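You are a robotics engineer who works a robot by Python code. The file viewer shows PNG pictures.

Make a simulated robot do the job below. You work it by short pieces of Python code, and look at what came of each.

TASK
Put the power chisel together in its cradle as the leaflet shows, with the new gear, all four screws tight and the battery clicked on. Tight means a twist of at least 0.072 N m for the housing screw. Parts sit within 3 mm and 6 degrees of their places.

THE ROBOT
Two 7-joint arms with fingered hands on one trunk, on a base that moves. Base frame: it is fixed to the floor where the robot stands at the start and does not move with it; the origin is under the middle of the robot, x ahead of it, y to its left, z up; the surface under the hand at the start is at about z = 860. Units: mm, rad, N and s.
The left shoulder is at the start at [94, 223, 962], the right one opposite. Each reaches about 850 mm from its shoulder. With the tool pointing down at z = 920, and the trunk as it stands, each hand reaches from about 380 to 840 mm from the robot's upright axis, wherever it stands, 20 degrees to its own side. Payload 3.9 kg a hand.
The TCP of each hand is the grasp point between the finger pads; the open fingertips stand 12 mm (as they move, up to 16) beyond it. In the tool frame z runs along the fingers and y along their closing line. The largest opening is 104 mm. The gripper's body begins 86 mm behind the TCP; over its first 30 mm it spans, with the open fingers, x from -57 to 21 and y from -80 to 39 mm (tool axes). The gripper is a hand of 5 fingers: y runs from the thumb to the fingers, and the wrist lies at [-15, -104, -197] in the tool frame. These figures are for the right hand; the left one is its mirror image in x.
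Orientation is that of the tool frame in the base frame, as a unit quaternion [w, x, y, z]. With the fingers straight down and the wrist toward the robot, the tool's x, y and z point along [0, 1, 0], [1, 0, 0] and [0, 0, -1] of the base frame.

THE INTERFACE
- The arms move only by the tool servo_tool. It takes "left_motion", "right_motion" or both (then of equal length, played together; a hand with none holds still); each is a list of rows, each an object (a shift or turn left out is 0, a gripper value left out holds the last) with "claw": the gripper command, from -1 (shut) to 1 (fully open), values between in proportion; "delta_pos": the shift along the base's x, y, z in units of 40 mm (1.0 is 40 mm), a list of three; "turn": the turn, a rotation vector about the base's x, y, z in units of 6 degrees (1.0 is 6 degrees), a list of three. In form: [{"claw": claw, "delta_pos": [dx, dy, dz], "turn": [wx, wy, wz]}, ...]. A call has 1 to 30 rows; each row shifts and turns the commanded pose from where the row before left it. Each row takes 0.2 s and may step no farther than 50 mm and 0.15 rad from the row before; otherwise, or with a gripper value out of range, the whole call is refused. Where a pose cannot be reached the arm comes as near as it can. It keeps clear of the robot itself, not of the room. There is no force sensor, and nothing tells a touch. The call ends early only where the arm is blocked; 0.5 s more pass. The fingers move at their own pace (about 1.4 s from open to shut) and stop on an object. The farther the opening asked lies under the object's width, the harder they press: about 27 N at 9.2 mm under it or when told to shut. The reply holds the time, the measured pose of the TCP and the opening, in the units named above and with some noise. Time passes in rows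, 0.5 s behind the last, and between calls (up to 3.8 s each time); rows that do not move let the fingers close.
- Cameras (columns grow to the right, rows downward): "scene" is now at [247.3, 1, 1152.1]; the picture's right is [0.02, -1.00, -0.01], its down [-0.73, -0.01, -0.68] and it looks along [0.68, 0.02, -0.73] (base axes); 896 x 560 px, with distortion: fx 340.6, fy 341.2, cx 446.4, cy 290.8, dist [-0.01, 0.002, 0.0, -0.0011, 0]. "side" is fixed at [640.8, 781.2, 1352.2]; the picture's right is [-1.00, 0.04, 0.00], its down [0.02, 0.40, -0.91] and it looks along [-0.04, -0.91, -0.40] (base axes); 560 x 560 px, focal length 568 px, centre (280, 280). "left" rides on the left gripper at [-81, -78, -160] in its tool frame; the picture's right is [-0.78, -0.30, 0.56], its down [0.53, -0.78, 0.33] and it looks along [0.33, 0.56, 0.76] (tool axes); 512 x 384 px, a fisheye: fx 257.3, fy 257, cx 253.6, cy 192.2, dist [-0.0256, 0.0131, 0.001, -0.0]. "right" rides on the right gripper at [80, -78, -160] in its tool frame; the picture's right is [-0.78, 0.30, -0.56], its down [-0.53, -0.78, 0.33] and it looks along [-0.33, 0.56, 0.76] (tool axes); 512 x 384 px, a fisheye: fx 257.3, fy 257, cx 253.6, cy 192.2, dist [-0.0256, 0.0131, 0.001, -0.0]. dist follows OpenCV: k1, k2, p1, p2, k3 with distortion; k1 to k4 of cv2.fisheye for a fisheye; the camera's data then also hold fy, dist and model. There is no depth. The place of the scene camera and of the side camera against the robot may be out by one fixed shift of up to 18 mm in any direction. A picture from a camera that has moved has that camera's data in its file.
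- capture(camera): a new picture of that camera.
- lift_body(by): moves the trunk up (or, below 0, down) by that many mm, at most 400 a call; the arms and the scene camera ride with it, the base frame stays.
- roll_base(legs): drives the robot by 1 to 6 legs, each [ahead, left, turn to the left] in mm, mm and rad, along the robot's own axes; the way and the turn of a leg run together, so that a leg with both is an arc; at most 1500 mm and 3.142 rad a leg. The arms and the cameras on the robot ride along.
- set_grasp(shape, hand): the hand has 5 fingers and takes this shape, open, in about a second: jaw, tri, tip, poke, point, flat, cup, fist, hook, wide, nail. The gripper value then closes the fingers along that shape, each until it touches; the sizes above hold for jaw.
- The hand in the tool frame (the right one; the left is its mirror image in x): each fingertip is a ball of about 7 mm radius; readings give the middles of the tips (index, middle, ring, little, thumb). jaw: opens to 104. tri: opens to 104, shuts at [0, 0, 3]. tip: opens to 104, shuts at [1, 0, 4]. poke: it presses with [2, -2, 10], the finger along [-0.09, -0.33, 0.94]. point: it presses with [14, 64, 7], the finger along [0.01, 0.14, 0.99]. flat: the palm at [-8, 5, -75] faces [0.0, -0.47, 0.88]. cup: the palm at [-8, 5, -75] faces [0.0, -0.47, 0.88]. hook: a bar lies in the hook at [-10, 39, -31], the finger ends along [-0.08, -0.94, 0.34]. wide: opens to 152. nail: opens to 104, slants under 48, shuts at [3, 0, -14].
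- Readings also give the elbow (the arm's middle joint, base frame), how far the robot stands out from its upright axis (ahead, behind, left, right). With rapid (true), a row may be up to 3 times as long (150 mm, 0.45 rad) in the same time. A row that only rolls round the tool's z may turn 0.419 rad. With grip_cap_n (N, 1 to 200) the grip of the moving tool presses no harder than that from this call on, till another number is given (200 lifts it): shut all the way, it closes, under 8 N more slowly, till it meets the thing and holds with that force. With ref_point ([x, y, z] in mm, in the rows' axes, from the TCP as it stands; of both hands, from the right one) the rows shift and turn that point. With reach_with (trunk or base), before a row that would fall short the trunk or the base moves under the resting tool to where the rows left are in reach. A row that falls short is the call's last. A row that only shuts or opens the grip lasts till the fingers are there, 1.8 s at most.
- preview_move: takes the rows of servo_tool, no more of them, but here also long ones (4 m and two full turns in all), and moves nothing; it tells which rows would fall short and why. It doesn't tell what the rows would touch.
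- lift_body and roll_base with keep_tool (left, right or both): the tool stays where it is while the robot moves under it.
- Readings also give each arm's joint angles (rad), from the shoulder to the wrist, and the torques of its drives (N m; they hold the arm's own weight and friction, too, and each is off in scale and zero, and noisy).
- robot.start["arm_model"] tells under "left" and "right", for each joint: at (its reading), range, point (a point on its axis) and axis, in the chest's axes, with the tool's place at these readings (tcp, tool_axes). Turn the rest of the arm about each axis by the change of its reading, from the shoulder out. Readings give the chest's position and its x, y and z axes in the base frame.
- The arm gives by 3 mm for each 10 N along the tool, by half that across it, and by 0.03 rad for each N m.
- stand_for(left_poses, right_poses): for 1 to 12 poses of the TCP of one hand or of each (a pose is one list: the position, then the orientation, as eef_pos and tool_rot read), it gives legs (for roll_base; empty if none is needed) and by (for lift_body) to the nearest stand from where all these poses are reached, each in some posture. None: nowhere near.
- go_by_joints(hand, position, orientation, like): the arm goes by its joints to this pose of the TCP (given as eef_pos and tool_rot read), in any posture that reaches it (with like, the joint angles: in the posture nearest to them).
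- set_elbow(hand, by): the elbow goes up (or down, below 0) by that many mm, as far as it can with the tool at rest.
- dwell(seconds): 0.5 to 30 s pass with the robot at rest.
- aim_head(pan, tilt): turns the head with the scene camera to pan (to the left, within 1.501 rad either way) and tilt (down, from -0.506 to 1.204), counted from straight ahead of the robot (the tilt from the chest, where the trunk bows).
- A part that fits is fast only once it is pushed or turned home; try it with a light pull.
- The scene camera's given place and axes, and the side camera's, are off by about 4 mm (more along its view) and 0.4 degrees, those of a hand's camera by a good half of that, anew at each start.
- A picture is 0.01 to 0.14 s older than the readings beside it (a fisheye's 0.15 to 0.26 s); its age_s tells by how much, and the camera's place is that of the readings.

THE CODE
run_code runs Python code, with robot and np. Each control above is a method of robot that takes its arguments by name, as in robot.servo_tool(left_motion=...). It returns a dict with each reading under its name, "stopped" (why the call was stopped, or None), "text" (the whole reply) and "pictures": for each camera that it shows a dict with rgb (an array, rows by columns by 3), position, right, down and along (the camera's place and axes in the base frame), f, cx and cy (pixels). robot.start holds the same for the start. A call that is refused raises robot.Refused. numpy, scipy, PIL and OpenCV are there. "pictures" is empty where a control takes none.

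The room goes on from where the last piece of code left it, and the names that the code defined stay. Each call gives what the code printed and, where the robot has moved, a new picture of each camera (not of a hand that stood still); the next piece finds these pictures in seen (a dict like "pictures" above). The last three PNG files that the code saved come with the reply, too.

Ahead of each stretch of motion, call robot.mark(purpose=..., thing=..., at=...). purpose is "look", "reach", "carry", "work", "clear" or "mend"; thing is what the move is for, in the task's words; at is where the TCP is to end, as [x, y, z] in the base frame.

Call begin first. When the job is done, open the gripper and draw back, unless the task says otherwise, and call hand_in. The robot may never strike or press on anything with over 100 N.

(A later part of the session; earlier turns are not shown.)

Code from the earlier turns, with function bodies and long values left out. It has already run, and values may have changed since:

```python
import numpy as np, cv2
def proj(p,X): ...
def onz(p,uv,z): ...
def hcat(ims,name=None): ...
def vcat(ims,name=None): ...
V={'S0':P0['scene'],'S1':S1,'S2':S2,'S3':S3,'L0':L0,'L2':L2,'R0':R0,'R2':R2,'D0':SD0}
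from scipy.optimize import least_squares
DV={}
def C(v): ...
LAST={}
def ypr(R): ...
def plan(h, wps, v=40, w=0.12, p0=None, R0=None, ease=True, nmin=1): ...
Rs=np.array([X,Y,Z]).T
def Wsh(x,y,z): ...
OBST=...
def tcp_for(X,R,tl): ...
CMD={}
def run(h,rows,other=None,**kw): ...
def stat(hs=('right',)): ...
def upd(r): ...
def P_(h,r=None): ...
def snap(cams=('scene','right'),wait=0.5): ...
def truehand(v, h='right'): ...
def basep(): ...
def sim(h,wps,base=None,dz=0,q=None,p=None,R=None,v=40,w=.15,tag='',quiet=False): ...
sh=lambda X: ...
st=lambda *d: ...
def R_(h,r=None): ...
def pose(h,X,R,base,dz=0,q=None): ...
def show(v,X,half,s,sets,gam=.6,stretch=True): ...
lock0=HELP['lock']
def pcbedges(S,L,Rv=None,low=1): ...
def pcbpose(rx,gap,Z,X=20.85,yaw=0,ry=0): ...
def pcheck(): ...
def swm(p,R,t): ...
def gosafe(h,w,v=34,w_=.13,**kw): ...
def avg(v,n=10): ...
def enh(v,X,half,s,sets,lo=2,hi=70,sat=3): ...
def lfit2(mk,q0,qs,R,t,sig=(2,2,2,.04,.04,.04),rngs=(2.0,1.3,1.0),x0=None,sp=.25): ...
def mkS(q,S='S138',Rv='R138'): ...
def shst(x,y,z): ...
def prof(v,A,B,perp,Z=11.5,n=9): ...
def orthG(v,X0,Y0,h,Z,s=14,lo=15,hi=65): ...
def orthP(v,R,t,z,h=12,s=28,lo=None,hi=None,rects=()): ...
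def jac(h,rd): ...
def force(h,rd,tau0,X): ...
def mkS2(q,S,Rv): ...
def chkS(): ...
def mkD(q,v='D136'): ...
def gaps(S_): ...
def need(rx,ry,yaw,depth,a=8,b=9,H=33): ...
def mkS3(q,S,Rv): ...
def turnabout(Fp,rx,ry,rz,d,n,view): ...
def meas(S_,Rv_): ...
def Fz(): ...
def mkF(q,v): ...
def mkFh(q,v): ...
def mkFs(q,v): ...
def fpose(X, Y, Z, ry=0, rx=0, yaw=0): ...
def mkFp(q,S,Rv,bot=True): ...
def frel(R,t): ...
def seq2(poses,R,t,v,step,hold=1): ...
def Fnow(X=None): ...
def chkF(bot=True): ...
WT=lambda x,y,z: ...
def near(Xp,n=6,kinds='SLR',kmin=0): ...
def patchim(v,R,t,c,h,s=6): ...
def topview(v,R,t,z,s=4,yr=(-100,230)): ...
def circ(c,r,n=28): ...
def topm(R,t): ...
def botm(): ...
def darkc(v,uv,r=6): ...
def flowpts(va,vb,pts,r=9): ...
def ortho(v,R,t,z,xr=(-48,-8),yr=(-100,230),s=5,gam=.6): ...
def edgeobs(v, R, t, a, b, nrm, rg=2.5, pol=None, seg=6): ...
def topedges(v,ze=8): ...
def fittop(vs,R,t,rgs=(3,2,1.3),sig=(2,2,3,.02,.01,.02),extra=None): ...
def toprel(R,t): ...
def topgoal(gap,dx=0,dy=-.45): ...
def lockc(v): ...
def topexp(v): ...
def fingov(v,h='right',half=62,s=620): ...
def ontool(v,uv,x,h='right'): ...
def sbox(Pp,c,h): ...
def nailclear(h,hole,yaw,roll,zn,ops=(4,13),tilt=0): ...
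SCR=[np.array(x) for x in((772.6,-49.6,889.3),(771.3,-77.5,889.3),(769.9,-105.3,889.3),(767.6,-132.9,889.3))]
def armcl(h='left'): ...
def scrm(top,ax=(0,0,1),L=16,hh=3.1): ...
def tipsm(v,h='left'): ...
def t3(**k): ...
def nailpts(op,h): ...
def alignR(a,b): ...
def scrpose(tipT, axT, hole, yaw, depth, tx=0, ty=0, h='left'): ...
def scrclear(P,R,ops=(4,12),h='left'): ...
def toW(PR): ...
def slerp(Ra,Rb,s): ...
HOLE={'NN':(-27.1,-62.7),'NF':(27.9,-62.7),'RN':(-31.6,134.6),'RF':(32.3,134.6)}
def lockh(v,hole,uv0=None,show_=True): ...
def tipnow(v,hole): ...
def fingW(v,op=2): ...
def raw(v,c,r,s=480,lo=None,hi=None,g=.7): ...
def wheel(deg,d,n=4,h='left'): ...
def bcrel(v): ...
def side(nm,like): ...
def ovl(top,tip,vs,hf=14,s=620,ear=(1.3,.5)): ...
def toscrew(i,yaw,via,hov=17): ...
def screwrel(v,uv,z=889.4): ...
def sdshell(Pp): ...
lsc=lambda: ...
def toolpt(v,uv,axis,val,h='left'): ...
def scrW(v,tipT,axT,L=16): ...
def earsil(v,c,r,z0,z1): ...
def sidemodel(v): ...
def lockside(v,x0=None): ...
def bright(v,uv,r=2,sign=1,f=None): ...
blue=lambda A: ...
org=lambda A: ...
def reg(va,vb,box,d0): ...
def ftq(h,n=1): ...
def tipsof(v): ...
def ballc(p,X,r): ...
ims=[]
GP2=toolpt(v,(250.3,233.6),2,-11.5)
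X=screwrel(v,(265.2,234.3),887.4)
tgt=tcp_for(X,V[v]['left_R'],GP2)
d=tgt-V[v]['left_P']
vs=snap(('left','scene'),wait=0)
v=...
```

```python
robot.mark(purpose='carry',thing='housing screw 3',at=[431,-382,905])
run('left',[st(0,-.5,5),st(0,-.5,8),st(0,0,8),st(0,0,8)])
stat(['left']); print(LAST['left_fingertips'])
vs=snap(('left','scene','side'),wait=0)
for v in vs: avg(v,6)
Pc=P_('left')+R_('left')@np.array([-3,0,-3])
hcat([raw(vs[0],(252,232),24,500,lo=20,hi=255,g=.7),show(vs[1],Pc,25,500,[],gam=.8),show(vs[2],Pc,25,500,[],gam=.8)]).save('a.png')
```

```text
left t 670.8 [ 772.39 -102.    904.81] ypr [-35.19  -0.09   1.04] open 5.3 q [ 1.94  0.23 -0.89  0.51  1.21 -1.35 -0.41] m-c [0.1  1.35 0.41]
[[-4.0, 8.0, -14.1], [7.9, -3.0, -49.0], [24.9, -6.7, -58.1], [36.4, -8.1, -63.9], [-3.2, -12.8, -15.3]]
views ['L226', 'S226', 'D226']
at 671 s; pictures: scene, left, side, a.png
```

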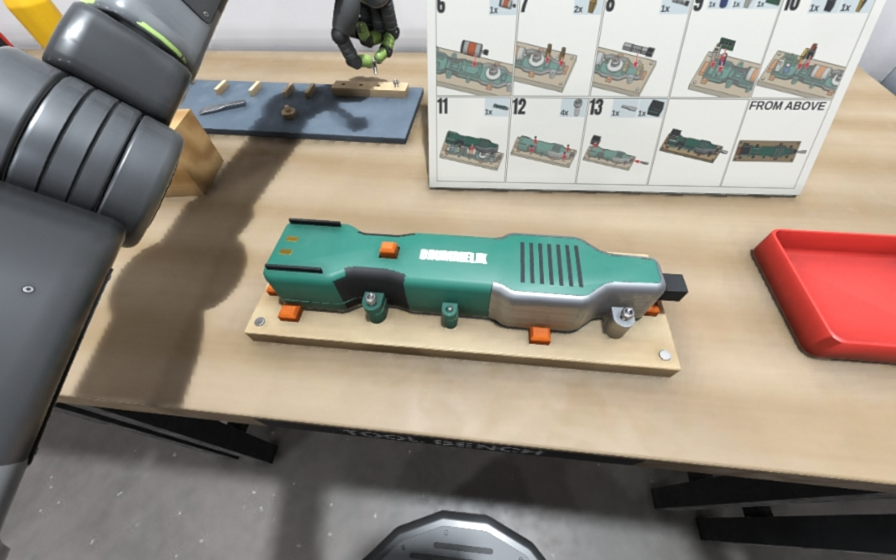

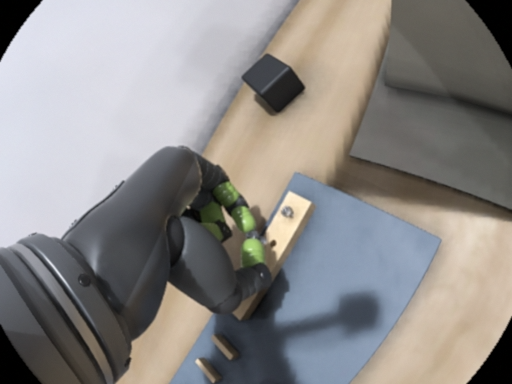

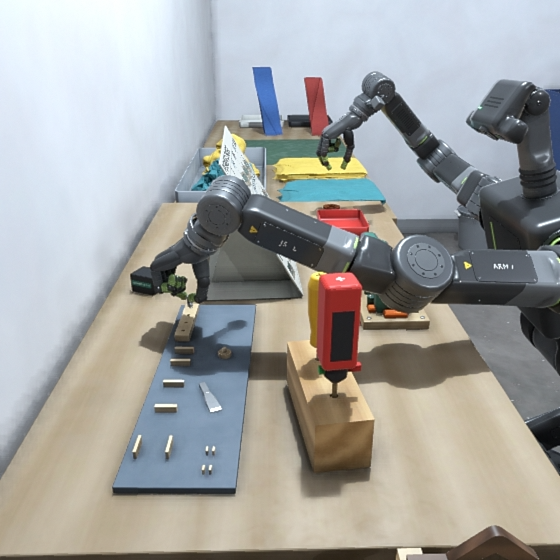

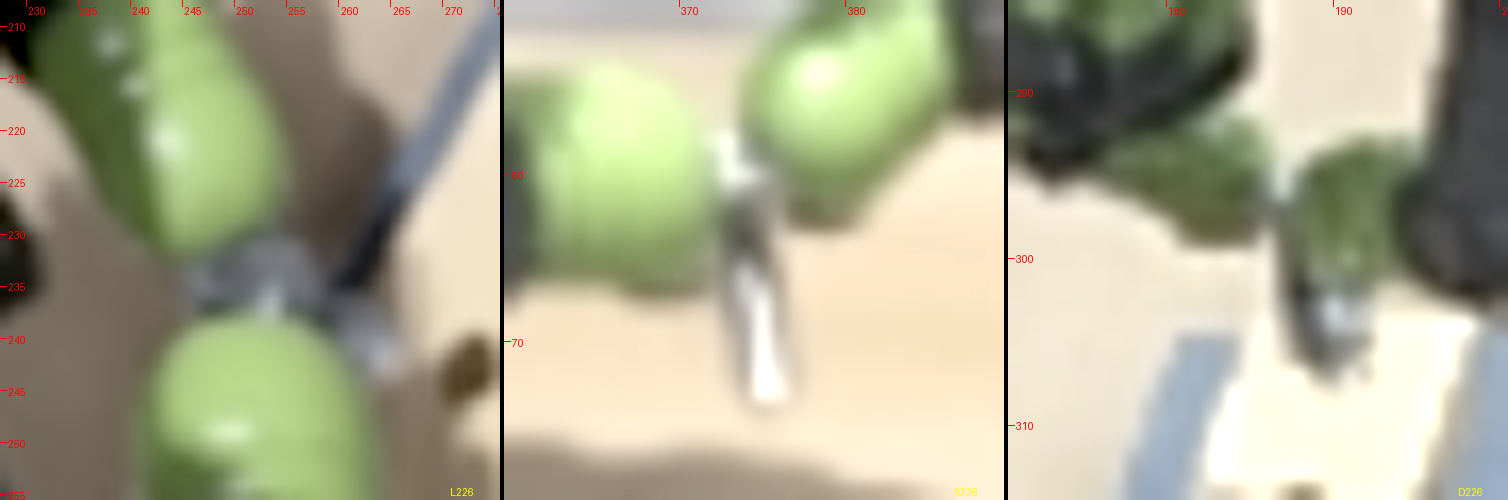

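```python
def fitscr(obs,hz=-10.5,prior=None):
    # obs: list of (view,'head'/'tip',uv,sigma); unknown head centre (tool), direction; free pixel offsets for S and D shared by head and tip
    vs_=sorted({o[0] for o in obs if o[0][0]!='L'}); vl=[o[0] for o in obs if o[0][0]=='L'][0]; P,R=truehand(vl,'left')
    def pts(x):
        a=np.array([x[3],x[4],-1.]); a/=np.linalg.norm(a); h=x[:3]; return h,h-18*a,a
    def f(x):
        h,t,a=pts(x); r=[]
        for v,k,uv,s in obs:
            X=P+R@(h if k=='head' else t)
            if v[0]!='L': X=X+x[5+3*vs_.index(v):8+3*vs_.index(v)]
            r+=list((proj(C(v),X)-uv)/s)
        return np.r_[r,(x[2]-hz)/1.,x[5:]/2.,x[3:5]/.5]
    s=least_squares(f,np.r_[-4,-2,hz,0,0,np.zeros(3*len(vs_))],jac='3-point'); h,t,a=pts(s.x); print('head',h.round(1),'tip',t.round(1),'axis',a.round(3),'res',s.fun.round(1)); return t,a
tipT,axT=fitscr([('L226','head',(251.7,234.6),.5),('L226','tip',(263.5,240.7),.5),('S226','head',(373.5,59.3),.4),('S226','tip',(375.4,73.2),.4),('D226','head',(187.3,296.5),.8),('D226','tip',(190,306),.5)])
for yaw in(-85,-92,-98,-105):
  for tx,ty in((0,0),(3,0),(5,0),(5,-3),(8,-3)):
    PR=scrpose(tipT,axT,HOLE['NF'],yaw,5,tx,ty); print(yaw,tx,ty,scrclear(*PR,ops=(6,14)),np.round(ypr(PR[1]),1))
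```

```text
head [ -5.   -2.5 -10.9] tip [-4.1 -3.4  7. ] axis [-0.05  0.05 -1.  ] res [-0.8 -0.   0.9  0.   0.5  0.5 -0.5 -0.3  1.8 -0.1 -1.3  0.2 -0.4 -0.5 -0.2  0.2  0.2  0.   0.7 -0.1  0.1]
-85 0 0 (-12.8, 't1.0') [-84.9  -2.8  -2.7]
-85 3 0 (-12.7, 't1.0') [-84.8  -2.6  -5.6]
-85 5 0 (-12.3, 't1.0') [-84.7  -2.4  -7.6]
-85 5 -3 (-10.4, 't1.0') [-84.8   0.6  -7.4]
-85 8 -3 (-9.8, 't1.0') [-84.8   0.9 -10.3]
-92 0 0 (-10.5, 't1.0') [-91.9  -2.8  -2.7]
-92 3 0 (-9.5, 't1.0') [-91.8  -2.9  -5.7]
-92 5 0 (-8.6, 't1.0') [-91.7  -3.   -7.7]
-92 5 -3 (-7.5, 't1.0') [-91.8  -0.   -7.7]
-92 8 -3 (-6.5, 't1.0') [-91.7  -0.1 -10.7]
-98 0 0 (-6.8, 't1.0') [-97.9  -2.8  -2.7]
-98 3 0 (-5.7, 't1.0') [-97.8  -3.2  -5.6]
-98 5 0 (-5.0, 't1.0') [-97.7  -3.5  -7.6]
-98 5 -3 (-4.2, 't1.0') [-97.8  -0.5  -8. ]
-98 8 -3 (-3.2, 't1.0') [-97.7  -1.  -11. ]
-105 0 0 (-2.4, 't1.0') [-104.9   -2.8   -2.7]
-105 3 0 (-1.3, 't1.0') [-104.8   -3.6   -5.6]
-105 5 0 (-0.6, 't1.0') [-104.6   -4.1   -7.5]
-105 5 -3 (0.1, 't1.0') [-104.7   -1.2   -8.3]
-105 8 -3 (1.1, 't1.0') [-104.6   -2.   -11.2]
at 671 s; pictures: none, as the robot has not moved
```

```python
qn=np.array(LAST['left_joint angles'])
for hn,yaws in(('NF',range(-100,-141,-5)),('RF',range(-65,-111,-5))):
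  for yaw in yaws:
    out=[]
    for tx,ty in((0,0),(4,0),(4,-4),(4,4),(7,-3)):
        PR=scrpose(tipT,axT,HOLE[hn],yaw,5,tx,ty); out.append(scrclear(*PR,ops=(6,14)))
    Pw,Rw=toW(scrpose(tipT,axT,HOLE[hn],yaw,5,4,-3)); r=pose('left',Pw,Rw,basep()[:2],q=qn)
    print(hn,yaw,out,'e %.3f m %.2f j%d'%(r['e'],r['m'],r['j']),round(r['cl'][0]),r['cl'][1:],r['el'].round())
```

```text
NF -100 [(-5.6, 't1.0'), (-4.1, 't1.0'), (-3.0, 't1.0'), (-4.5, 't1.0'), (-2.3, 't1.0')] e 0.000 m 0.35 j6 121 ('leafL', 'fore') [412. -61. 912.]
NF -105 [(-2.4, 't1.0'), (-1.0, 't1.0'), (0.0, 't1.0'), (-1.4, 't1.0'), (0.8, 't1.0')] e 0.000 m 0.32 j6 117 ('leafL', 'fore') [412. -67. 913.]
NF -110 [(0.4, 'i0.7'), (1.8, 'i0.7'), (2.3, 'i0.3'), (1.4, 'i0.5'), (3.2, 'i0.3')] e 0.000 m 0.29 j6 112 ('leafL', 'fore') [412. -75. 914.]
NF -115 [(-1.5, 'i0.7'), (-0.1, 'i0.7'), (0.5, 'i0.7'), (-0.6, 'i0.5'), (1.4, 'i0.7')] e 0.000 m 0.25 j6 109 ('leafL', 'fore') [411. -82. 916.]
NF -120 [(-3.5, 'i1.0'), (-2.1, 'i0.7'), (-1.4, 'i0.8'), (-2.6, 'i0.5'), (-0.6, 'i0.5')] e 0.000 m 0.21 j6 106 ('leafL', 'fore') [411. -91. 918.]
NF -125 [(-5.8, 'i1.0'), (-4.3, 'i0.7'), (-3.6, 'i0.7'), (-4.7, 'i0.7'), (-2.7, 'i0.7')] e 0.000 m 0.17 j6 104 ('leafL', 'fore') [410. -99. 921.]
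NF -130 [(-8.0, 'i0.7'), (-6.7, 'i0.7'), (-5.8, 'i0.7'), (-6.9, 'i0.7'), (-5.0, 'i0.8')] e 0.000 m 0.12 j6 103 ('leafL', 'fore') [ 409. -108.  924.]
NF -135 [(-10.2, 'i0.7'), (-8.8, 'i0.7'), (-8.1, 'i0.7'), (-8.7, 'i0.7'), (-7.3, 'i0.7')] e 0.000 m 0.08 j6 104 ('leafL', 'fore') [ 408. -117.  928.]
NF -140 [(-11.9, 'i0.7'), (-10.5, 'i0.7'), (-10.3, 'i0.7'), (-9.6, 'i0.5'), (-9.2, 'i0.7')] e 0.000 m 0.03 j6 105 ('leafL', 'fore') [ 406. -126.  932.]
RF -65 [(-14.2, 't0.7'), (-13.5, 't0.7'), (-11.7, 't0.7'), (-15.5, 't0.7'), (-11.7, 't0.7')] e 0.000 m 0.34 j6 96 ('leafL', 'little') [353. 132. 900.]
RF -70 [(-14.2, 't0.7'), (-13.5, 't0.7'), (-11.5, 't0.7'), (-15.2, 't0.8'), (-11.1, 't0.7')] e 0.000 m 0.34 j6 95 ('leafL', 'little') [355. 128. 897.]
RF -75 [(-13.5, 't0.8'), (-12.8, 't0.8'), (-10.7, 't0.8'), (-14.5, 't1.0'), (-10.4, 't0.8')] e 0.000 m 0.32 j6 94 ('block', 'fore') [358. 124. 895.]
RF -80 [(-12.2, 't1.0'), (-10.8, 't1.0'), (-9.2, 't0.8'), (-11.4, 't1.0'), (-8.5, 't1.0')] e 0.000 m 0.30 j6 90 ('block', 'fore') [360. 119. 893.]
RF -85 [(-9.5, 't1.0'), (-7.7, 't1.0'), (-6.6, 't0.8'), (-8.0, 't1.0'), (-5.8, 't1.0')] e 0.000 m 0.28 j6 87 ('block', 'fore') [363. 113. 892.]
RF -90 [(-6.2, 't1.0'), (-4.6, 't1.0'), (-4.0, 't0.8'), (-4.8, 't1.0'), (-3.0, 't0.8')] e 0.000 m 0.25 j6 84 ('block', 'fore') [367. 107. 890.]
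RF -95 [(-3.4, 't1.0'), (-1.8, 't1.0'), (-1.3, 't1.0'), (-2.0, 't0.8'), (-0.2, 't0.8')] e 0.000 m 0.22 j6 81 ('block', 'fore') [370. 100. 890.]
RF -100 [(-4.9, 'i1.0'), (-3.2, 'i1.0'), (-3.5, 'i1.0'), (-2.2, 'i1.0'), (-2.2, 'i1.0')] e 0.000 m 0.19 j6 79 ('block', 'fore') [374.  93. 889.]
RF -105 [(-7.4, 'i1.0'), (-5.6, 'i1.0'), (-6.1, 'i1.0'), (-4.2, 'i1.0'), (-4.8, 'i1.0')] e 0.000 m 0.15 j6 77 ('block', 'fore') [377.  85. 889.]
RF -110 [(-9.3, 'i1.0'), (-7.7, 'i1.0'), (-8.9, 'i1.0'), (-5.9, 'i1.0'), (-7.5, 'i1.0')] e 0.000 m 0.11 j6 77 ('block', 'fore') [381.  78. 889.]
at 671 s; pictures: none, as the robot has not moved
```

```python
OBST['tool']=(Wsh(0,200,15),Wsh(0,-60,15),40)
PR=scrpose(tipT,axT,HOLE['NF'],-109.5,-12,6,-4); Ph,Rh=toW(PR); print(Ph,ypr(Rh),[scrclear(*scrpose(tipT,axT,HOLE['NF'],-109.5,dp,6,-4),ops=(6,14)) for dp in(-12,0,3,5,7)])
Rk=CMD['left'][1]
w3=[(np.array([690,-100,950.]),Rk,None),(np.array([540,-135,975.]),slerp(Rk,Rh,.35),None),(np.array([460,-260,975.]),slerp(Rk,Rh,.8),None),(Ph+[3,12,28],Rh,None),(Ph,Rh,None)]
q3=sim('left',w3,tag='carry',v=42)
r=robot.preview_move(left_motion=plan('left',w3,42,.14,p0=CMD['left'][0],R0=Rk)); print(r['text'][:900])
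print(V['L206']['rd']['left_joint angles'],V['L206']['rd']['left_elbow'],V['L210']['rd']['left_joint angles'],V['L210']['rd']['left_elbow'])
```

```text
[ 433.82 -387.51  918.05] [-110.27   -1.05   -9.63] [(8.4, 'N0.7'), (3.6, 'i0.3'), (3.3, 'i0.3'), (3.1, 'i0.3'), (2.5, 'N0.0')]
carry rows 14 ikerr 0.000 margin (0.19, 6, 9) {'ydrv': (60, 'fore', 1), 'leafL': (40, 'tips', 4), 'tool': (-36, 'upper', 13)} q [ 1.74 -0.03 -0.87  1.35  1.76 -1.73 -0.43] elbow [414. -77. 933.]
every row is in reach
left fingertips at the last pose, as now bent (base frame): [[429.0, -393.0, 932.0], [449.0, -388.0, 965.0], [468.0, -391.0, 971.0], [480.0, -394.0, 975.0], [437.0, -374.0, 933.0]]
[2.087, -0.017, -1.314, 1.244, 2.018, -1.653, -0.29] [405.0, -80.6, 1046.2] [1.838, 0.112, -1.196, 1.386, 1.97, -1.504, -0.831] [412.1, -37.7, 967.2]
at 671 s; pictures: scene, side
```

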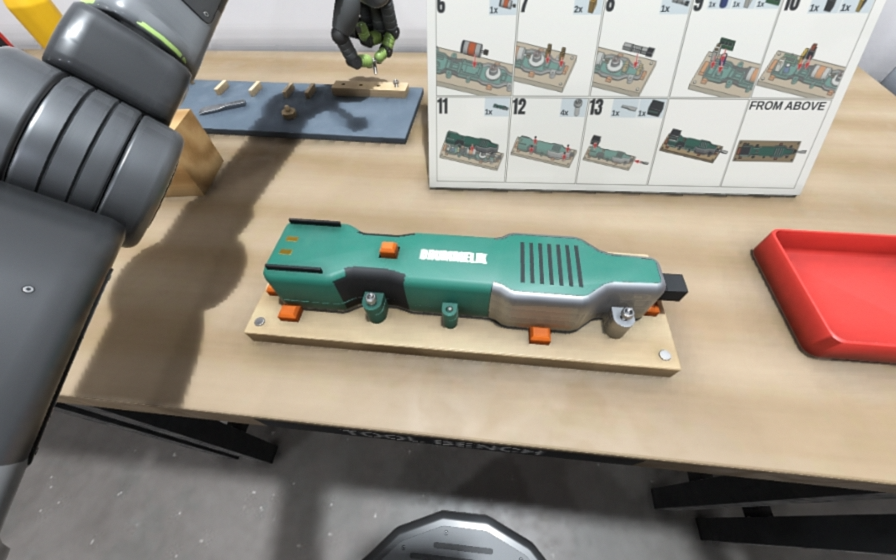

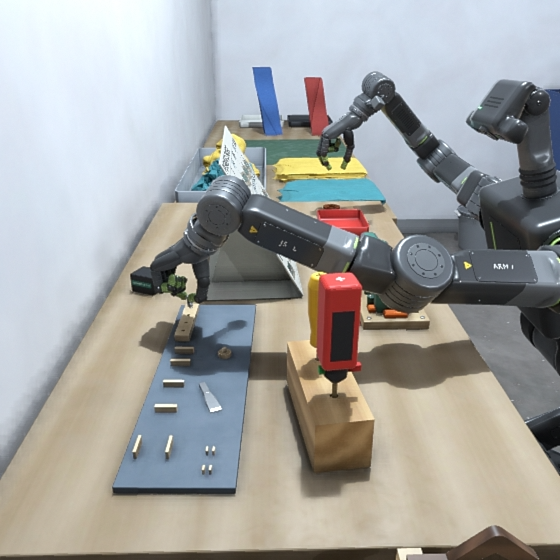

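```python
w3=[(np.array([690,-100,950.]),Rk,None),(np.array([540,-135,975.]),slerp(Rk,Rh,.35),None),(np.array([462,-260,980.]),slerp(Rk,Rh,.8),None),(Ph+[2,3,22],Rh,None)]
gosafe('left',w3,v=42,w_=.14)
stat(['left']); print(LAST['left_fingertips'],LAST['left_elbow'],armcl())
vs=snap(('left','scene','side'),wait=0)
for v in vs: avg(v,6)
Pc=P_('left')+R_('left')@np.array([-3,0,3])
hcat([raw(vs[0],(258,234),30,500,lo=20,hi=255,g=.7),show(vs[1],Pc,25,500,[],gam=.8),show(vs[2],Pc,30,500,[],gam=.8)]).save('a.png')
```

```text
rows 15 err [-0.77 -0.32  0.49] [ 0.03  0.13 -0.17] meas-cmd [-0.77 -0.32  0.49] [ 0.03  0.13 -0.17]
left t 674.3 [ 435.05 -384.83  940.54] ypr [-110.43   -1.07   -9.76] open 5.3 q [ 1.87  0.03 -0.98  1.32  1.92 -1.65 -0.45] m-c [-0.77 -0.32  0.49]
[[-4.0, 8.0, -14.1], [7.9, -3.0, -49.0], [24.9, -6.7, -58.1], [36.4, -8.1, -63.9], [-3.2, -12.8, -15.3]] [415.9, -59.4, 977.5] [(6, 'tool', 'upper'), (13, 'tool', 'fore')]
views ['L227', 'S227', 'D227']
at 674 s; pictures: scene, left, side, a.png
```

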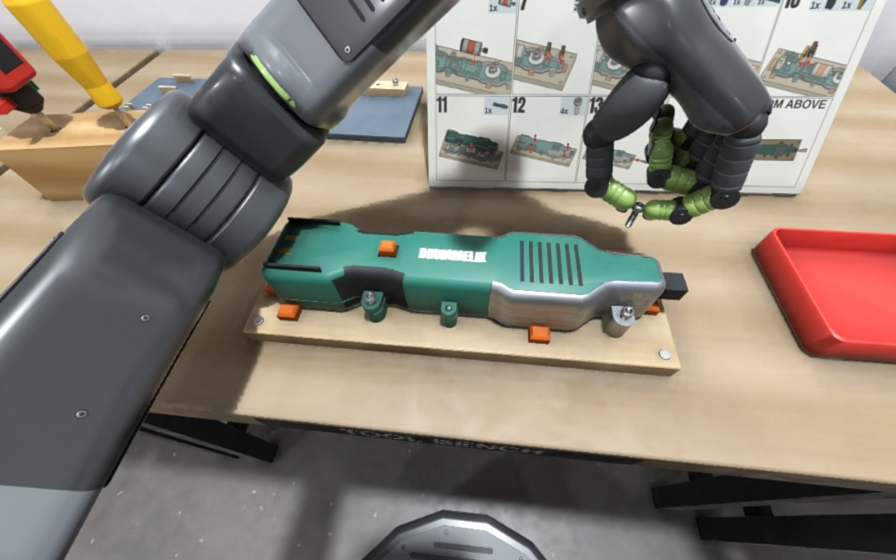

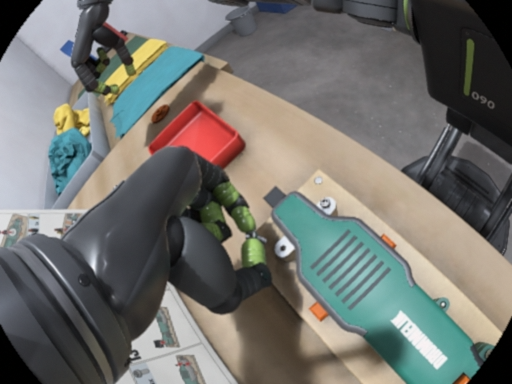

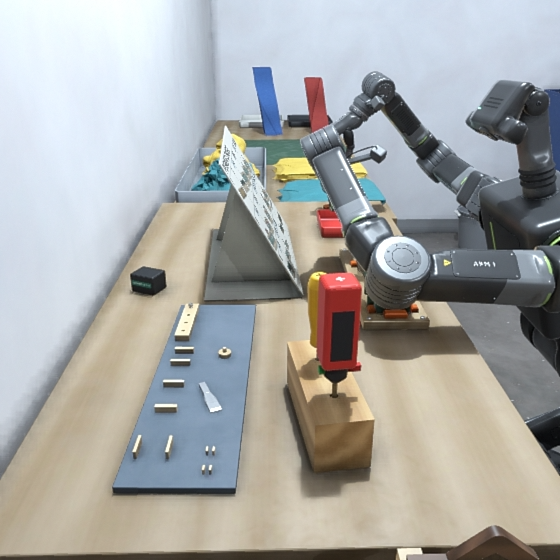

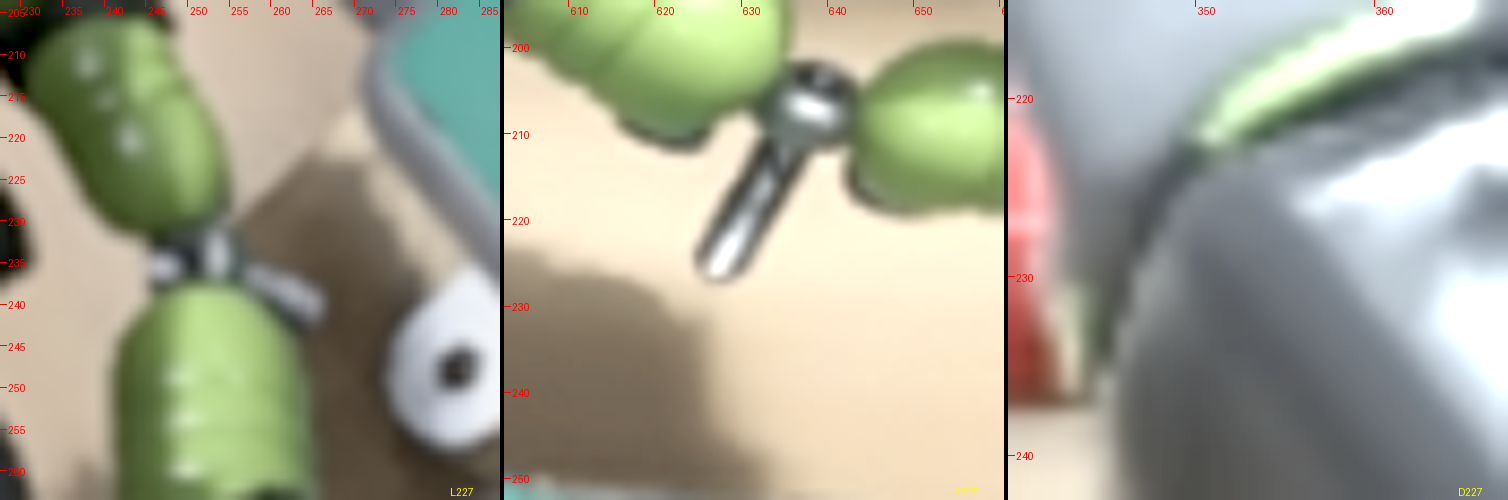

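```python
lockc('S227'); lockh('L227',HOLE['NF'],(282.3,247.7)); print((truehand('L227','left')[0]-V['L227']['left_P']).round(2))
tipT,axT=fitscr([('L227','head',(251.4,234.6),.5),('L227','tip',(264.2,240.2),.4),('S227','head',(637.6,206.8),.4),('S227','tip',(627.3,224.8),.4)])
t,u,hit=tipnow('L227',HOLE['NF'])
print('tip by S+L',sh(t3(L227=(264.2,240.2),S227=(627.3,224.8)))-[*HOLE['NF'],21.8])
upd(robot.set_elbow(hand='left',by=70)); stat(['left']); print(LAST['left_elbow'],armcl(),LAST['stopped'])
```

```text
S227 2 holes; px before [-0.  -0.3 -0.2 -0.2] after [ 0. -0. -0.  0.]
[-0.03 -0.06  0.07 -0.    0.   -0.  ]
L227 2 holes; px before [-3.5  0.2 -2.  -0.8] after [-0.3  0.2  0.3 -0.3]
[ 1.81 -0.74  3.05]
head [ -5.1  -2.3 -10.3] tip [-3.9 -2.8  7.7] axis [-0.07  0.03 -1.  ] res [ 0.9 -0.4 -0.8  0.4  0.3 -1.3 -0.3  1.4  0.2  0.2  0.1 -0.6 -0.1  0.1]
tip rel hole [ 3.57  0.99 36.85] axis meets top at [0.14 2.61] slant [ 5.3 -2.5]
tip by S+L [ 3.28  1.45 36.9 ]
left t 675.3 [ 434.69 -384.61  942.51] ypr [-110.27   -1.12   -9.65] open 5.2 q [ 2.1   0.13 -1.36  1.32  2.26 -1.41 -0.59] m-c [-1.13 -0.1   2.46]
[403.5, -33.0, 1043.5] [(76, 'tool', 'upper'), (84, 'tool', 'fore')] None
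at 675 s; pictures: scene, side
```

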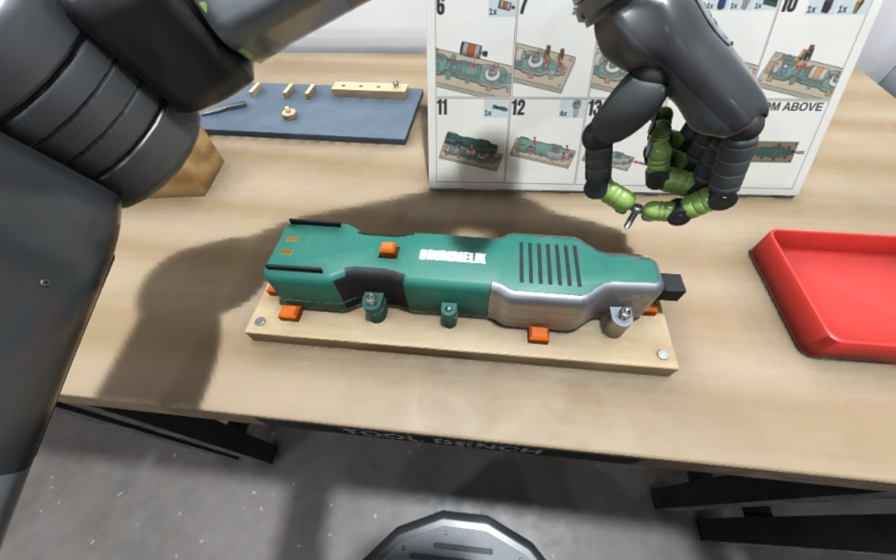

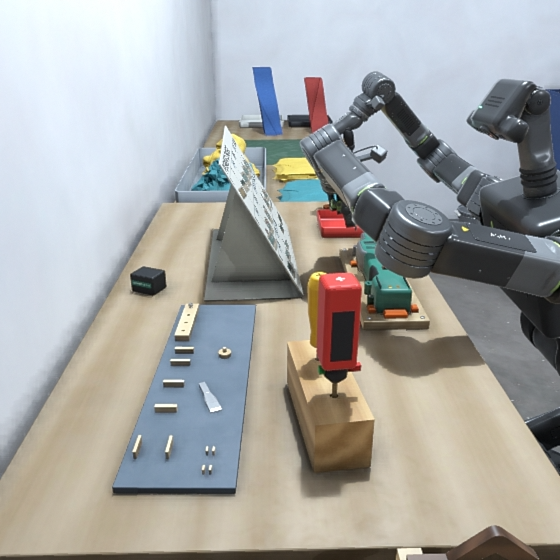

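```python
vs=snap(('left','scene'),wait=0)
for v in vs: avg(v,6)
def holeuv(v,hole,r=4):
    uv=proj(C(v),Wsh(*hole,21.8)); return uv
dS=reg('S227',vs[1],(622,200,645,229),(0,1))[0]; dL=reg('L227',vs[0],(274,238,292,258),(0,0))[0]; dT=reg('L227',vs[0],(246,230,265,243),(0,0))[0]; print(dS,dL,dT)
lockc(vs[1]); lockh(vs[0],HOLE['NF'],np.array([282.3,247.7])+dL[:2])
t=sh(t3(**{vs[0]:np.array([264.2,240.2])+dT[:2],vs[1]:np.array([627.3,224.8])+dS[:2]}))-[*HOLE['NF'],21.8]; print(t); tipnow(vs[0],HOLE['NF'])
d=Rs@(np.array([1.1,-.5,12])-t); print(d)
run('left',[st(*(d*.45)),st(*(d*.35)),st(*(d*.2))])
stat(['left']); TL0=np.array(LAST['left_joint torques'])
vs=snap(('left','scene','side'),wait=0)
for v in vs: avg(v,6)
Pc=P_('left')+R_('left')@np.array([-3,0,3])
hcat([raw(vs[0],(262,236),24,500,lo=20,hi=255,g=.7),show(vs[1],Pc,20,500,[],gam=.8),show(vs[2],Pc,30,500,[],gam=.8)]).save('a.png')
```

```text
views ['L228', 'S228']
[-1.16  1.33  1.   -0.42] [-0.16  0.43  0.99  6.98] [0.08 0.04 1.   0.23]
S228 2 holes; px before [-0.2 -0.3 -0.2 -0. ] after [-0.  -0.1 -0.   0. ]
[-0.04 -0.04 -0.01 -0.    0.   -0.  ]
L228 2 holes; px before [-3.   0.5 -1.2 -0.2] after [-0.4  0.1  0.4 -0.1]
[ 2.77  1.54 37.5 ]
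tip rel hole [ 3.01  1.54 38.24] axis meets top at [-0.47  3.21] slant [ 5.2 -2.5]
[ -1.71  -2.01 -25.5 ]
left t 676.3 [ 432.18 -385.17  916.78] ypr [-110.35   -1.1    -9.76] open 5.2 q [ 2.05  0.15 -1.37  1.37  2.23 -1.37 -0.59] m-c [-1.93  1.35  2.23]
views ['L229', 'S229', 'D229']
at 676 s; pictures: scene, left, side, a.png
```

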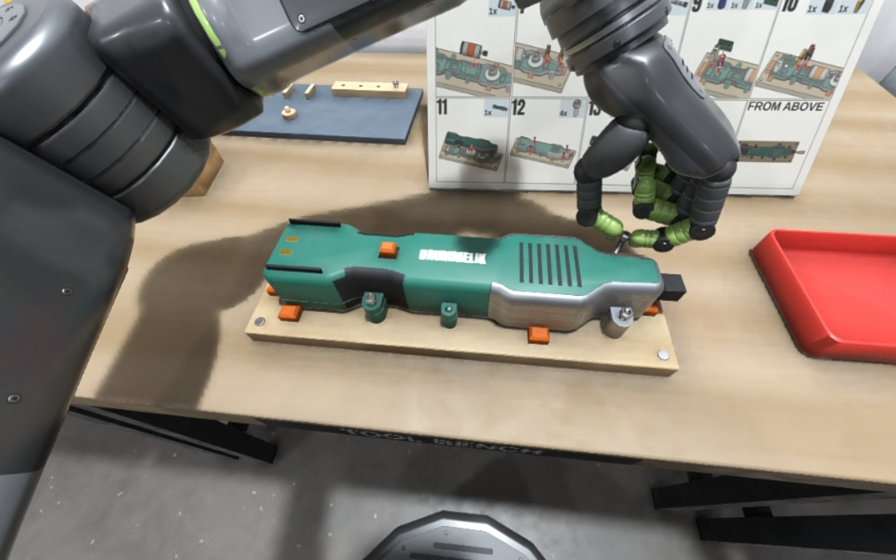

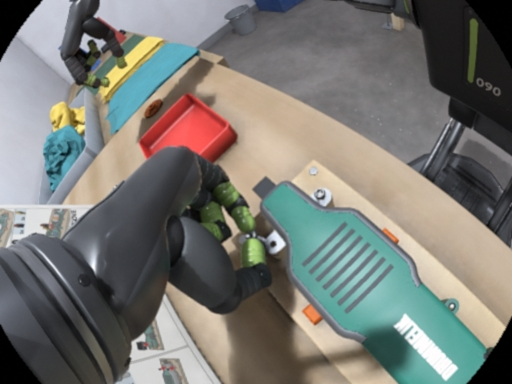

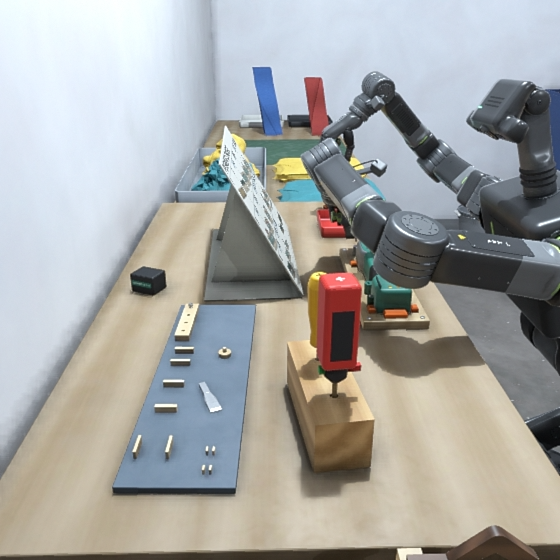

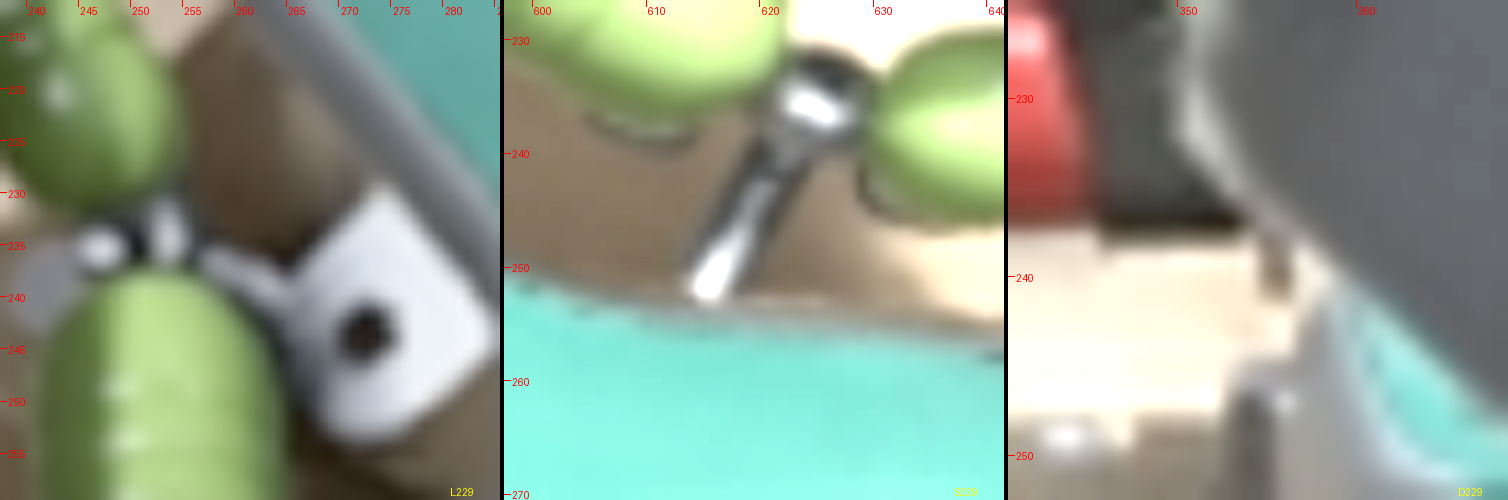

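```python
dL=reg('L227','L229',(277,242,288,254),(-9.6,-4.1))[0]; dT=reg('L227','L229',(246,230,260,240),(0,0))[0]; print(dL,dT)
lockc('S229'); lockh('L229',HOLE['NF'],(272.7,243.6)); H=np.array([*HOLE['NF'],21.8])
print('S+L',sh(t3(L229=(264.2,240.2),S229=(615.7,251.)))-H)
print('S+D',sh(t3(D229=(355.5,240.6),S229=(615.7,251.)))-H)
print('L+D',sh(t3(D229=(355.5,240.6),L229=(264.2,240.2)))-H)
t,u,hit=tipnow('L229',HOLE['NF'])
Hw=Wsh(*H); vert=[np.array([Wsh(*HOLE['NF'],z) for z in np.arange(21.8,50,1.)])]
ear=[np.array([Wsh(H[0]+r*np.cos(a),H[1]+r*np.sin(a),21.8) for a in np.linspace(0,6.28,40)]) for r in (2.4,8)]
sc=scrW('L229',tipT,axT)
hcat([show(v,Hw+[0,0,10],20,500,[((255,0,0),vert+ear),((0,0,255),sc)],gam=.8) for v in('L229','S229','D229')]).save('a.png')
p=C('L229'); print([ (proj(p,Hw+Rs@d)-proj(p,Hw)).round(2) for d in np.eye(3)])
```

```text
[-9.64 -4.22  0.77 65.65] [ 0.06  0.08  0.82 19.94]
S229 2 holes; px before [-0.1 -0.1 -0.2 -0. ] after [ 0. -0. -0.  0.]
[-0.03 -0.02  0.03 -0.    0.   -0.  ]
L229 2 holes; px before [-6.   0.  -2.5 -1. ] after [-1.1  0.4  1.2 -0.5]
S+L [ 1.21 -0.59 10.7 ]
S+D [-0.21  0.89 12.9 ]
L+D [ 0.6  0.1 13.4]
tip rel hole [ 1.71 -2.55  8.89] axis meets top at [ 0.86 -2.15] slant [ 5.4 -2.6]
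[array([-0.9 ,  0.86]), array([0.75, 0.84]), array([-0.45, -0.32])]
at 676 s; pictures: a.png
```

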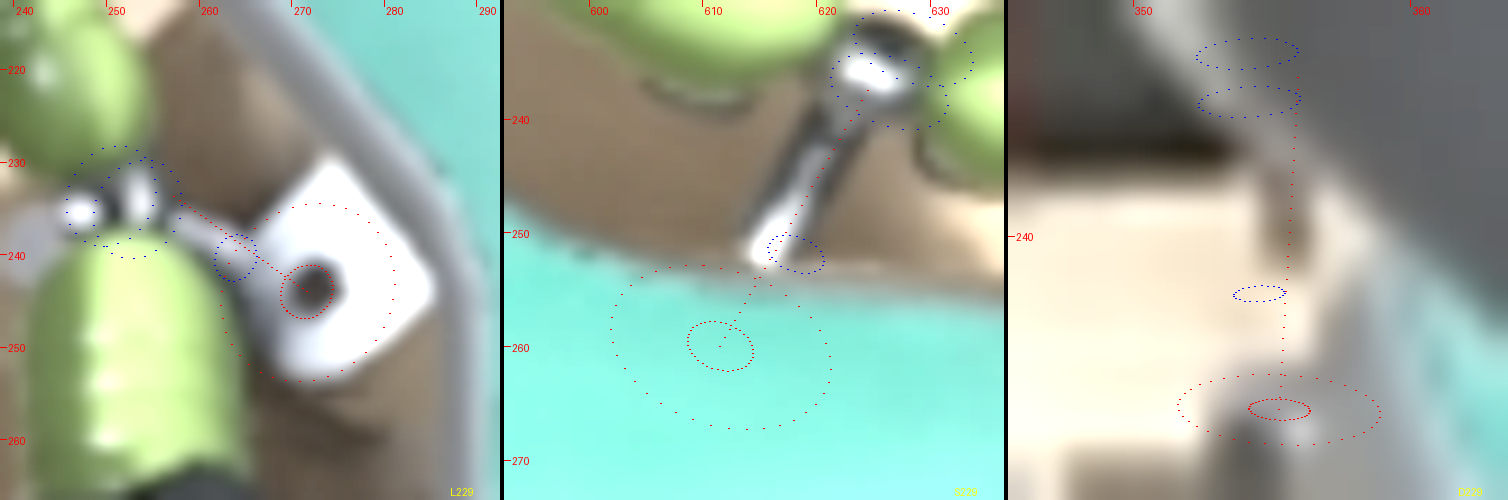

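```python
def relfit(vl,huv,tuv,vS=None,suv=None,hole='NF'):
    DV.pop(vl,None); Hw=Wsh(*HOLE[hole],21.8); lock0(vl,names=(),extra=[(Hw,np.array(huv,float))],sig=.05)
    H=np.array([*HOLE[hole],21.8])
    for z in(14,12,10,6,4,2,0): print(z,(sh(onz(C(vl),np.array(tuv,float),Hw[2]+z))-H).round(2),end=' | ')
    print()
    if vS: 
        t=sh(t3(**{vl:tuv,vS:suv}))-H; print('S+L',t.round(2)); return t
for suv in((615.7,251.),(615.7,250.5),(615.4,251.5)): relfit('L229',(272.7,243.6),(264.2,240.2),'S229',suv)
print(tipnow('L229',HOLE['NF']))
hcat([raw('L227',(260,238),9,450,lo=20,hi=255,g=1),raw('L229',(260,238),9,450,lo=20,hi=255,g=1),raw('S229',(617,248),9,450,lo=20,hi=255,g=1)]).save('a.png')
```

```text
L229 1 holes; px before [-6.  0.] after [-0. -0.]
14 [ 1.76 -0.27 14.  ] | 12 [ 2.   -1.32 12.  ] | 10 [ 2.23 -2.38 10.  ] | 6 [ 2.7  -4.49  6.  ] | 4 [ 2.93 -5.54  4.  ] | 2 [ 3.16 -6.59  2.  ] | 0 [ 3.39 -7.65 -0.  ] | 
S+L [ 2.23 -1.37  9.7 ]
L229 1 holes; px before [-6.  0.] after [-0. -0.]
14 [ 1.76 -0.27 14.  ] | 12 [ 2.   -1.32 12.  ] | 10 [ 2.23 -2.38 10.  ] | 6 [ 2.7  -4.49  6.  ] | 4 [ 2.93 -5.54  4.  ] | 2 [ 3.16 -6.59  2.  ] | 0 [ 3.39 -7.65 -0.  ] | 
S+L [ 2.12 -1.07 10.4 ]
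L229 1 holes; px before [-6.  0.] after [-0. -0.]
14 [ 1.76 -0.27 14.  ] | 12 [ 2.   -1.32 12.  ] | 10 [ 2.23 -2.38 10.  ] | 6 [ 2.7  -4.49  6.  ] | 4 [ 2.93 -5.54  4.  ] | 2 [ 3.16 -6.59  2.  ] | 0 [ 3.39 -7.65 -0.  ] | 
S+L [ 2.23 -1.57  9.1 ]
tip rel hole [ 2.29 -1.52 11.79] axis meets top at [ 1.21 -1.03] slant [ 5.2 -2.4]
(array([ 30.44, -63.72,  33.59]), array([ 0.09, -0.04,  1.  ]), array([ 29.36, -63.23,  21.8 ]))
at 676 s; pictures: a.png
```

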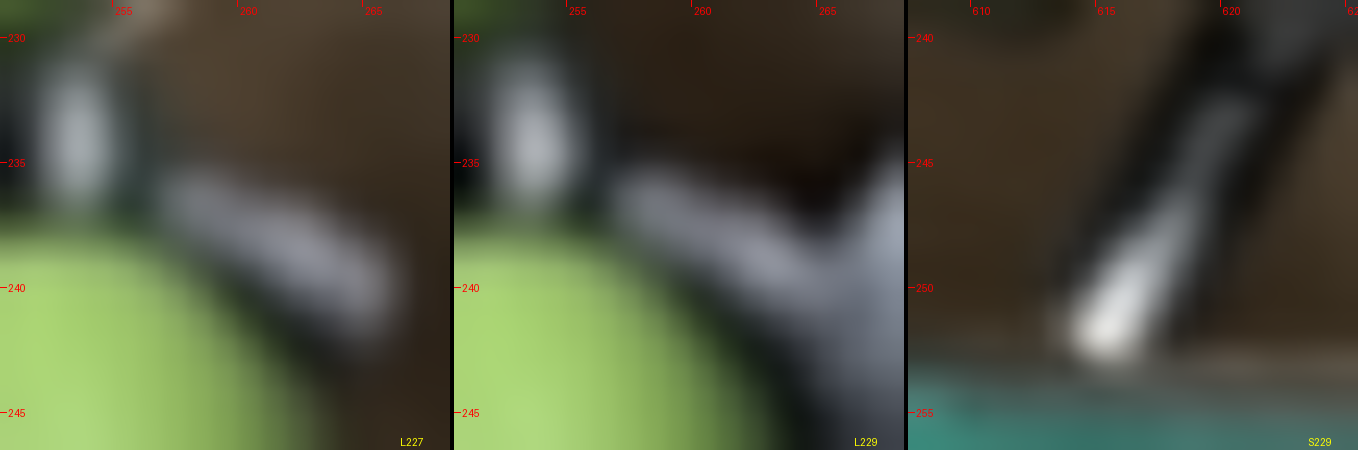

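```python
d=Rs@np.array([-1.6,1.0,-9.2])
run('left',[st(*(d*.6)),st(*(d*.4)),st(0,0,0)])
stat(['left']); TL0=np.array(LAST['left_joint torques'])
vs=snap(('left','scene','side'),wait=0)
for v in vs: avg(v,6)
dL=reg('L229',vs[0],(275,232,287,254),(-6,-3))[0]; dT=reg('L229',vs[0],(246,230,258,240),(0,0))[0]; dS=reg('S229',vs[1],(620,230,640,244),(-4,9))[0]; print(dL,dT,dS)
Hw=Wsh(*HOLE['NF'],21.8)
hcat([raw(vs[0],(264,238),16,500,lo=20,hi=255,g=.8),show(vs[1],Hw+[0,0,15],20,500,[((255,0,0),vert+ear)],gam=.8),show(vs[2],Hw+[0,0,10],20,500,[((255,0,0),vert+ear)],gam=.8)]).save('a.png')
```

```text
left t 677.3 [ 431.59 -385.19  906.01] ypr [-110.24   -1.13   -9.78] open 2.8 q [ 2.06  0.16 -1.4   1.4   2.24 -1.34 -0.59] m-c [-0.93  0.3   0.66]
views ['L230', 'S230', 'D230']
[-8.36 -3.74  1.16 -9.61] [-0.53 -0.59  0.67 45.86] [-4.55  6.51  0.79 18.2 ]
at 677 s; pictures: scene, left, side, a.png
```

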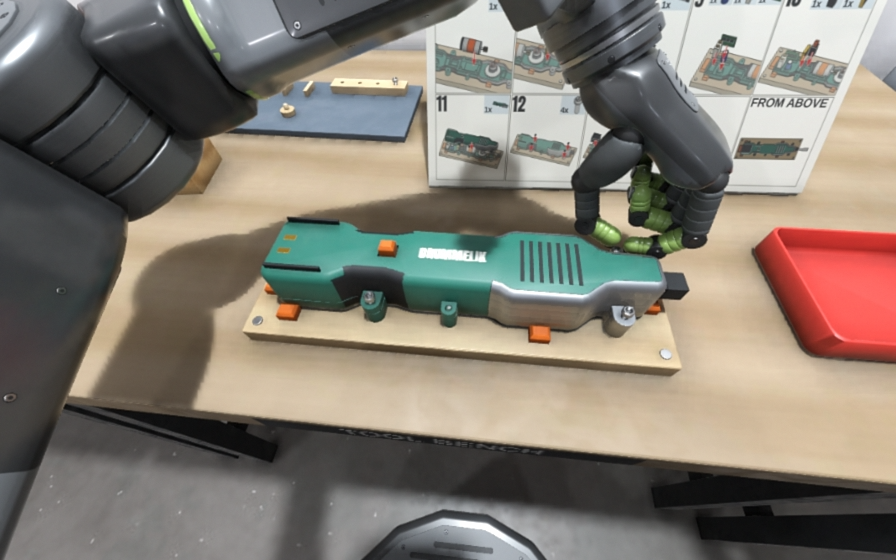

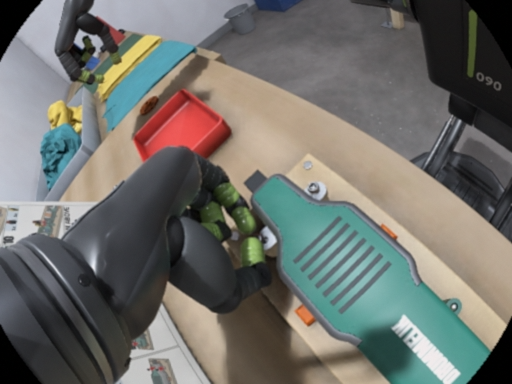

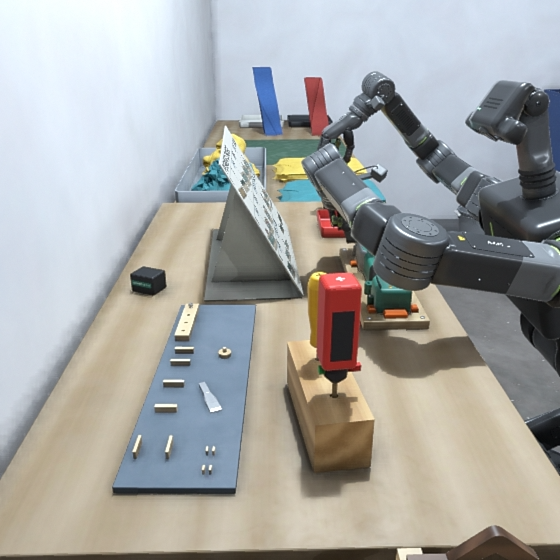

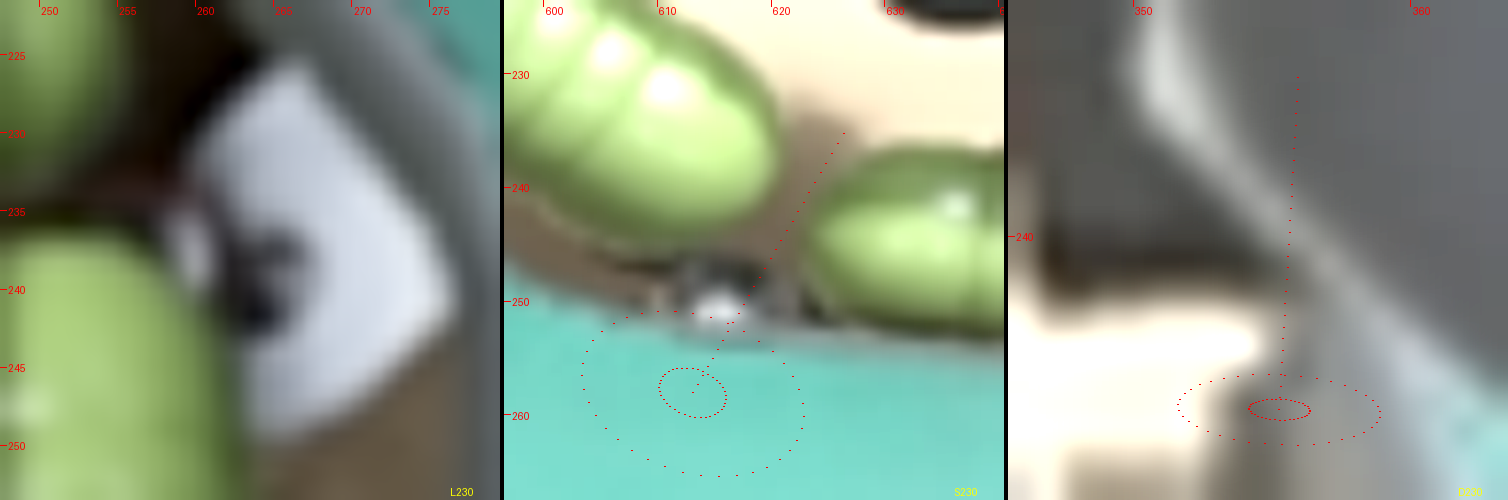

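```python
lockc('S230'); DV.pop('L230',None); lock0('L230',names=(),extra=[(Hw,np.array([264.3,239.9]))],sig=.05)
H=np.array([*HOLE['NF'],21.8])
print(sh(t3(L230=(258.3,237.2),S230=(615.3,250)))-H)
for z in(12,10,8,6): print(z,(sh(onz(C('S230'),np.array([615.3,250.]),Hw[2]+z))-H).round(1))
sc=scrm(Hw+[0,0,11],hh=4)
for v in('L230','S230'): avg(v,12)
vcat([hcat([show('L230',Hw+[0,0,5],14,500,[((255,0,0),ear),((0,255,255),sc)],gam=.45),show('S230',Hw+[0,0,15],20,500,[((255,0,0),ear),((0,255,255),sc)],gam=.8)]),hcat([show('L230',Hw+[0,0,5],14,500,[],gam=.45),show('S230',Wsh(*HOLE['NN'],30),20,500,[((0,255,255),scrm(Wsh(*HOLE['NN'],21.8+11),hh=4))],gam=.8)])]).save('a.png')
print(LAST['left_fingertips'])
```

```text
S230 2 holes; px before [-0.  -0.3 -0.2 -0.2] after [ 0. -0. -0.  0.]
[-0.03 -0.06  0.07 -0.    0.   -0.  ]
L230 1 holes; px before [-3.4  0.7] after [-0.  0.]
[0.89 0.91 9.8 ]
12 [-1.5  2.9 12. ]
10 [ 0.3  1.9 10. ]
8 [2.2 0.8 8. ]
6 [ 4.  -0.2  6. ]
[[-4.6, 5.8, -13.9], [7.8, -4.5, -49.4], [25.6, -7.2, -55.9], [36.4, -8.1, -63.9], [-2.8, -10.9, -15.6]]
at 677 s; pictures: a.png
```

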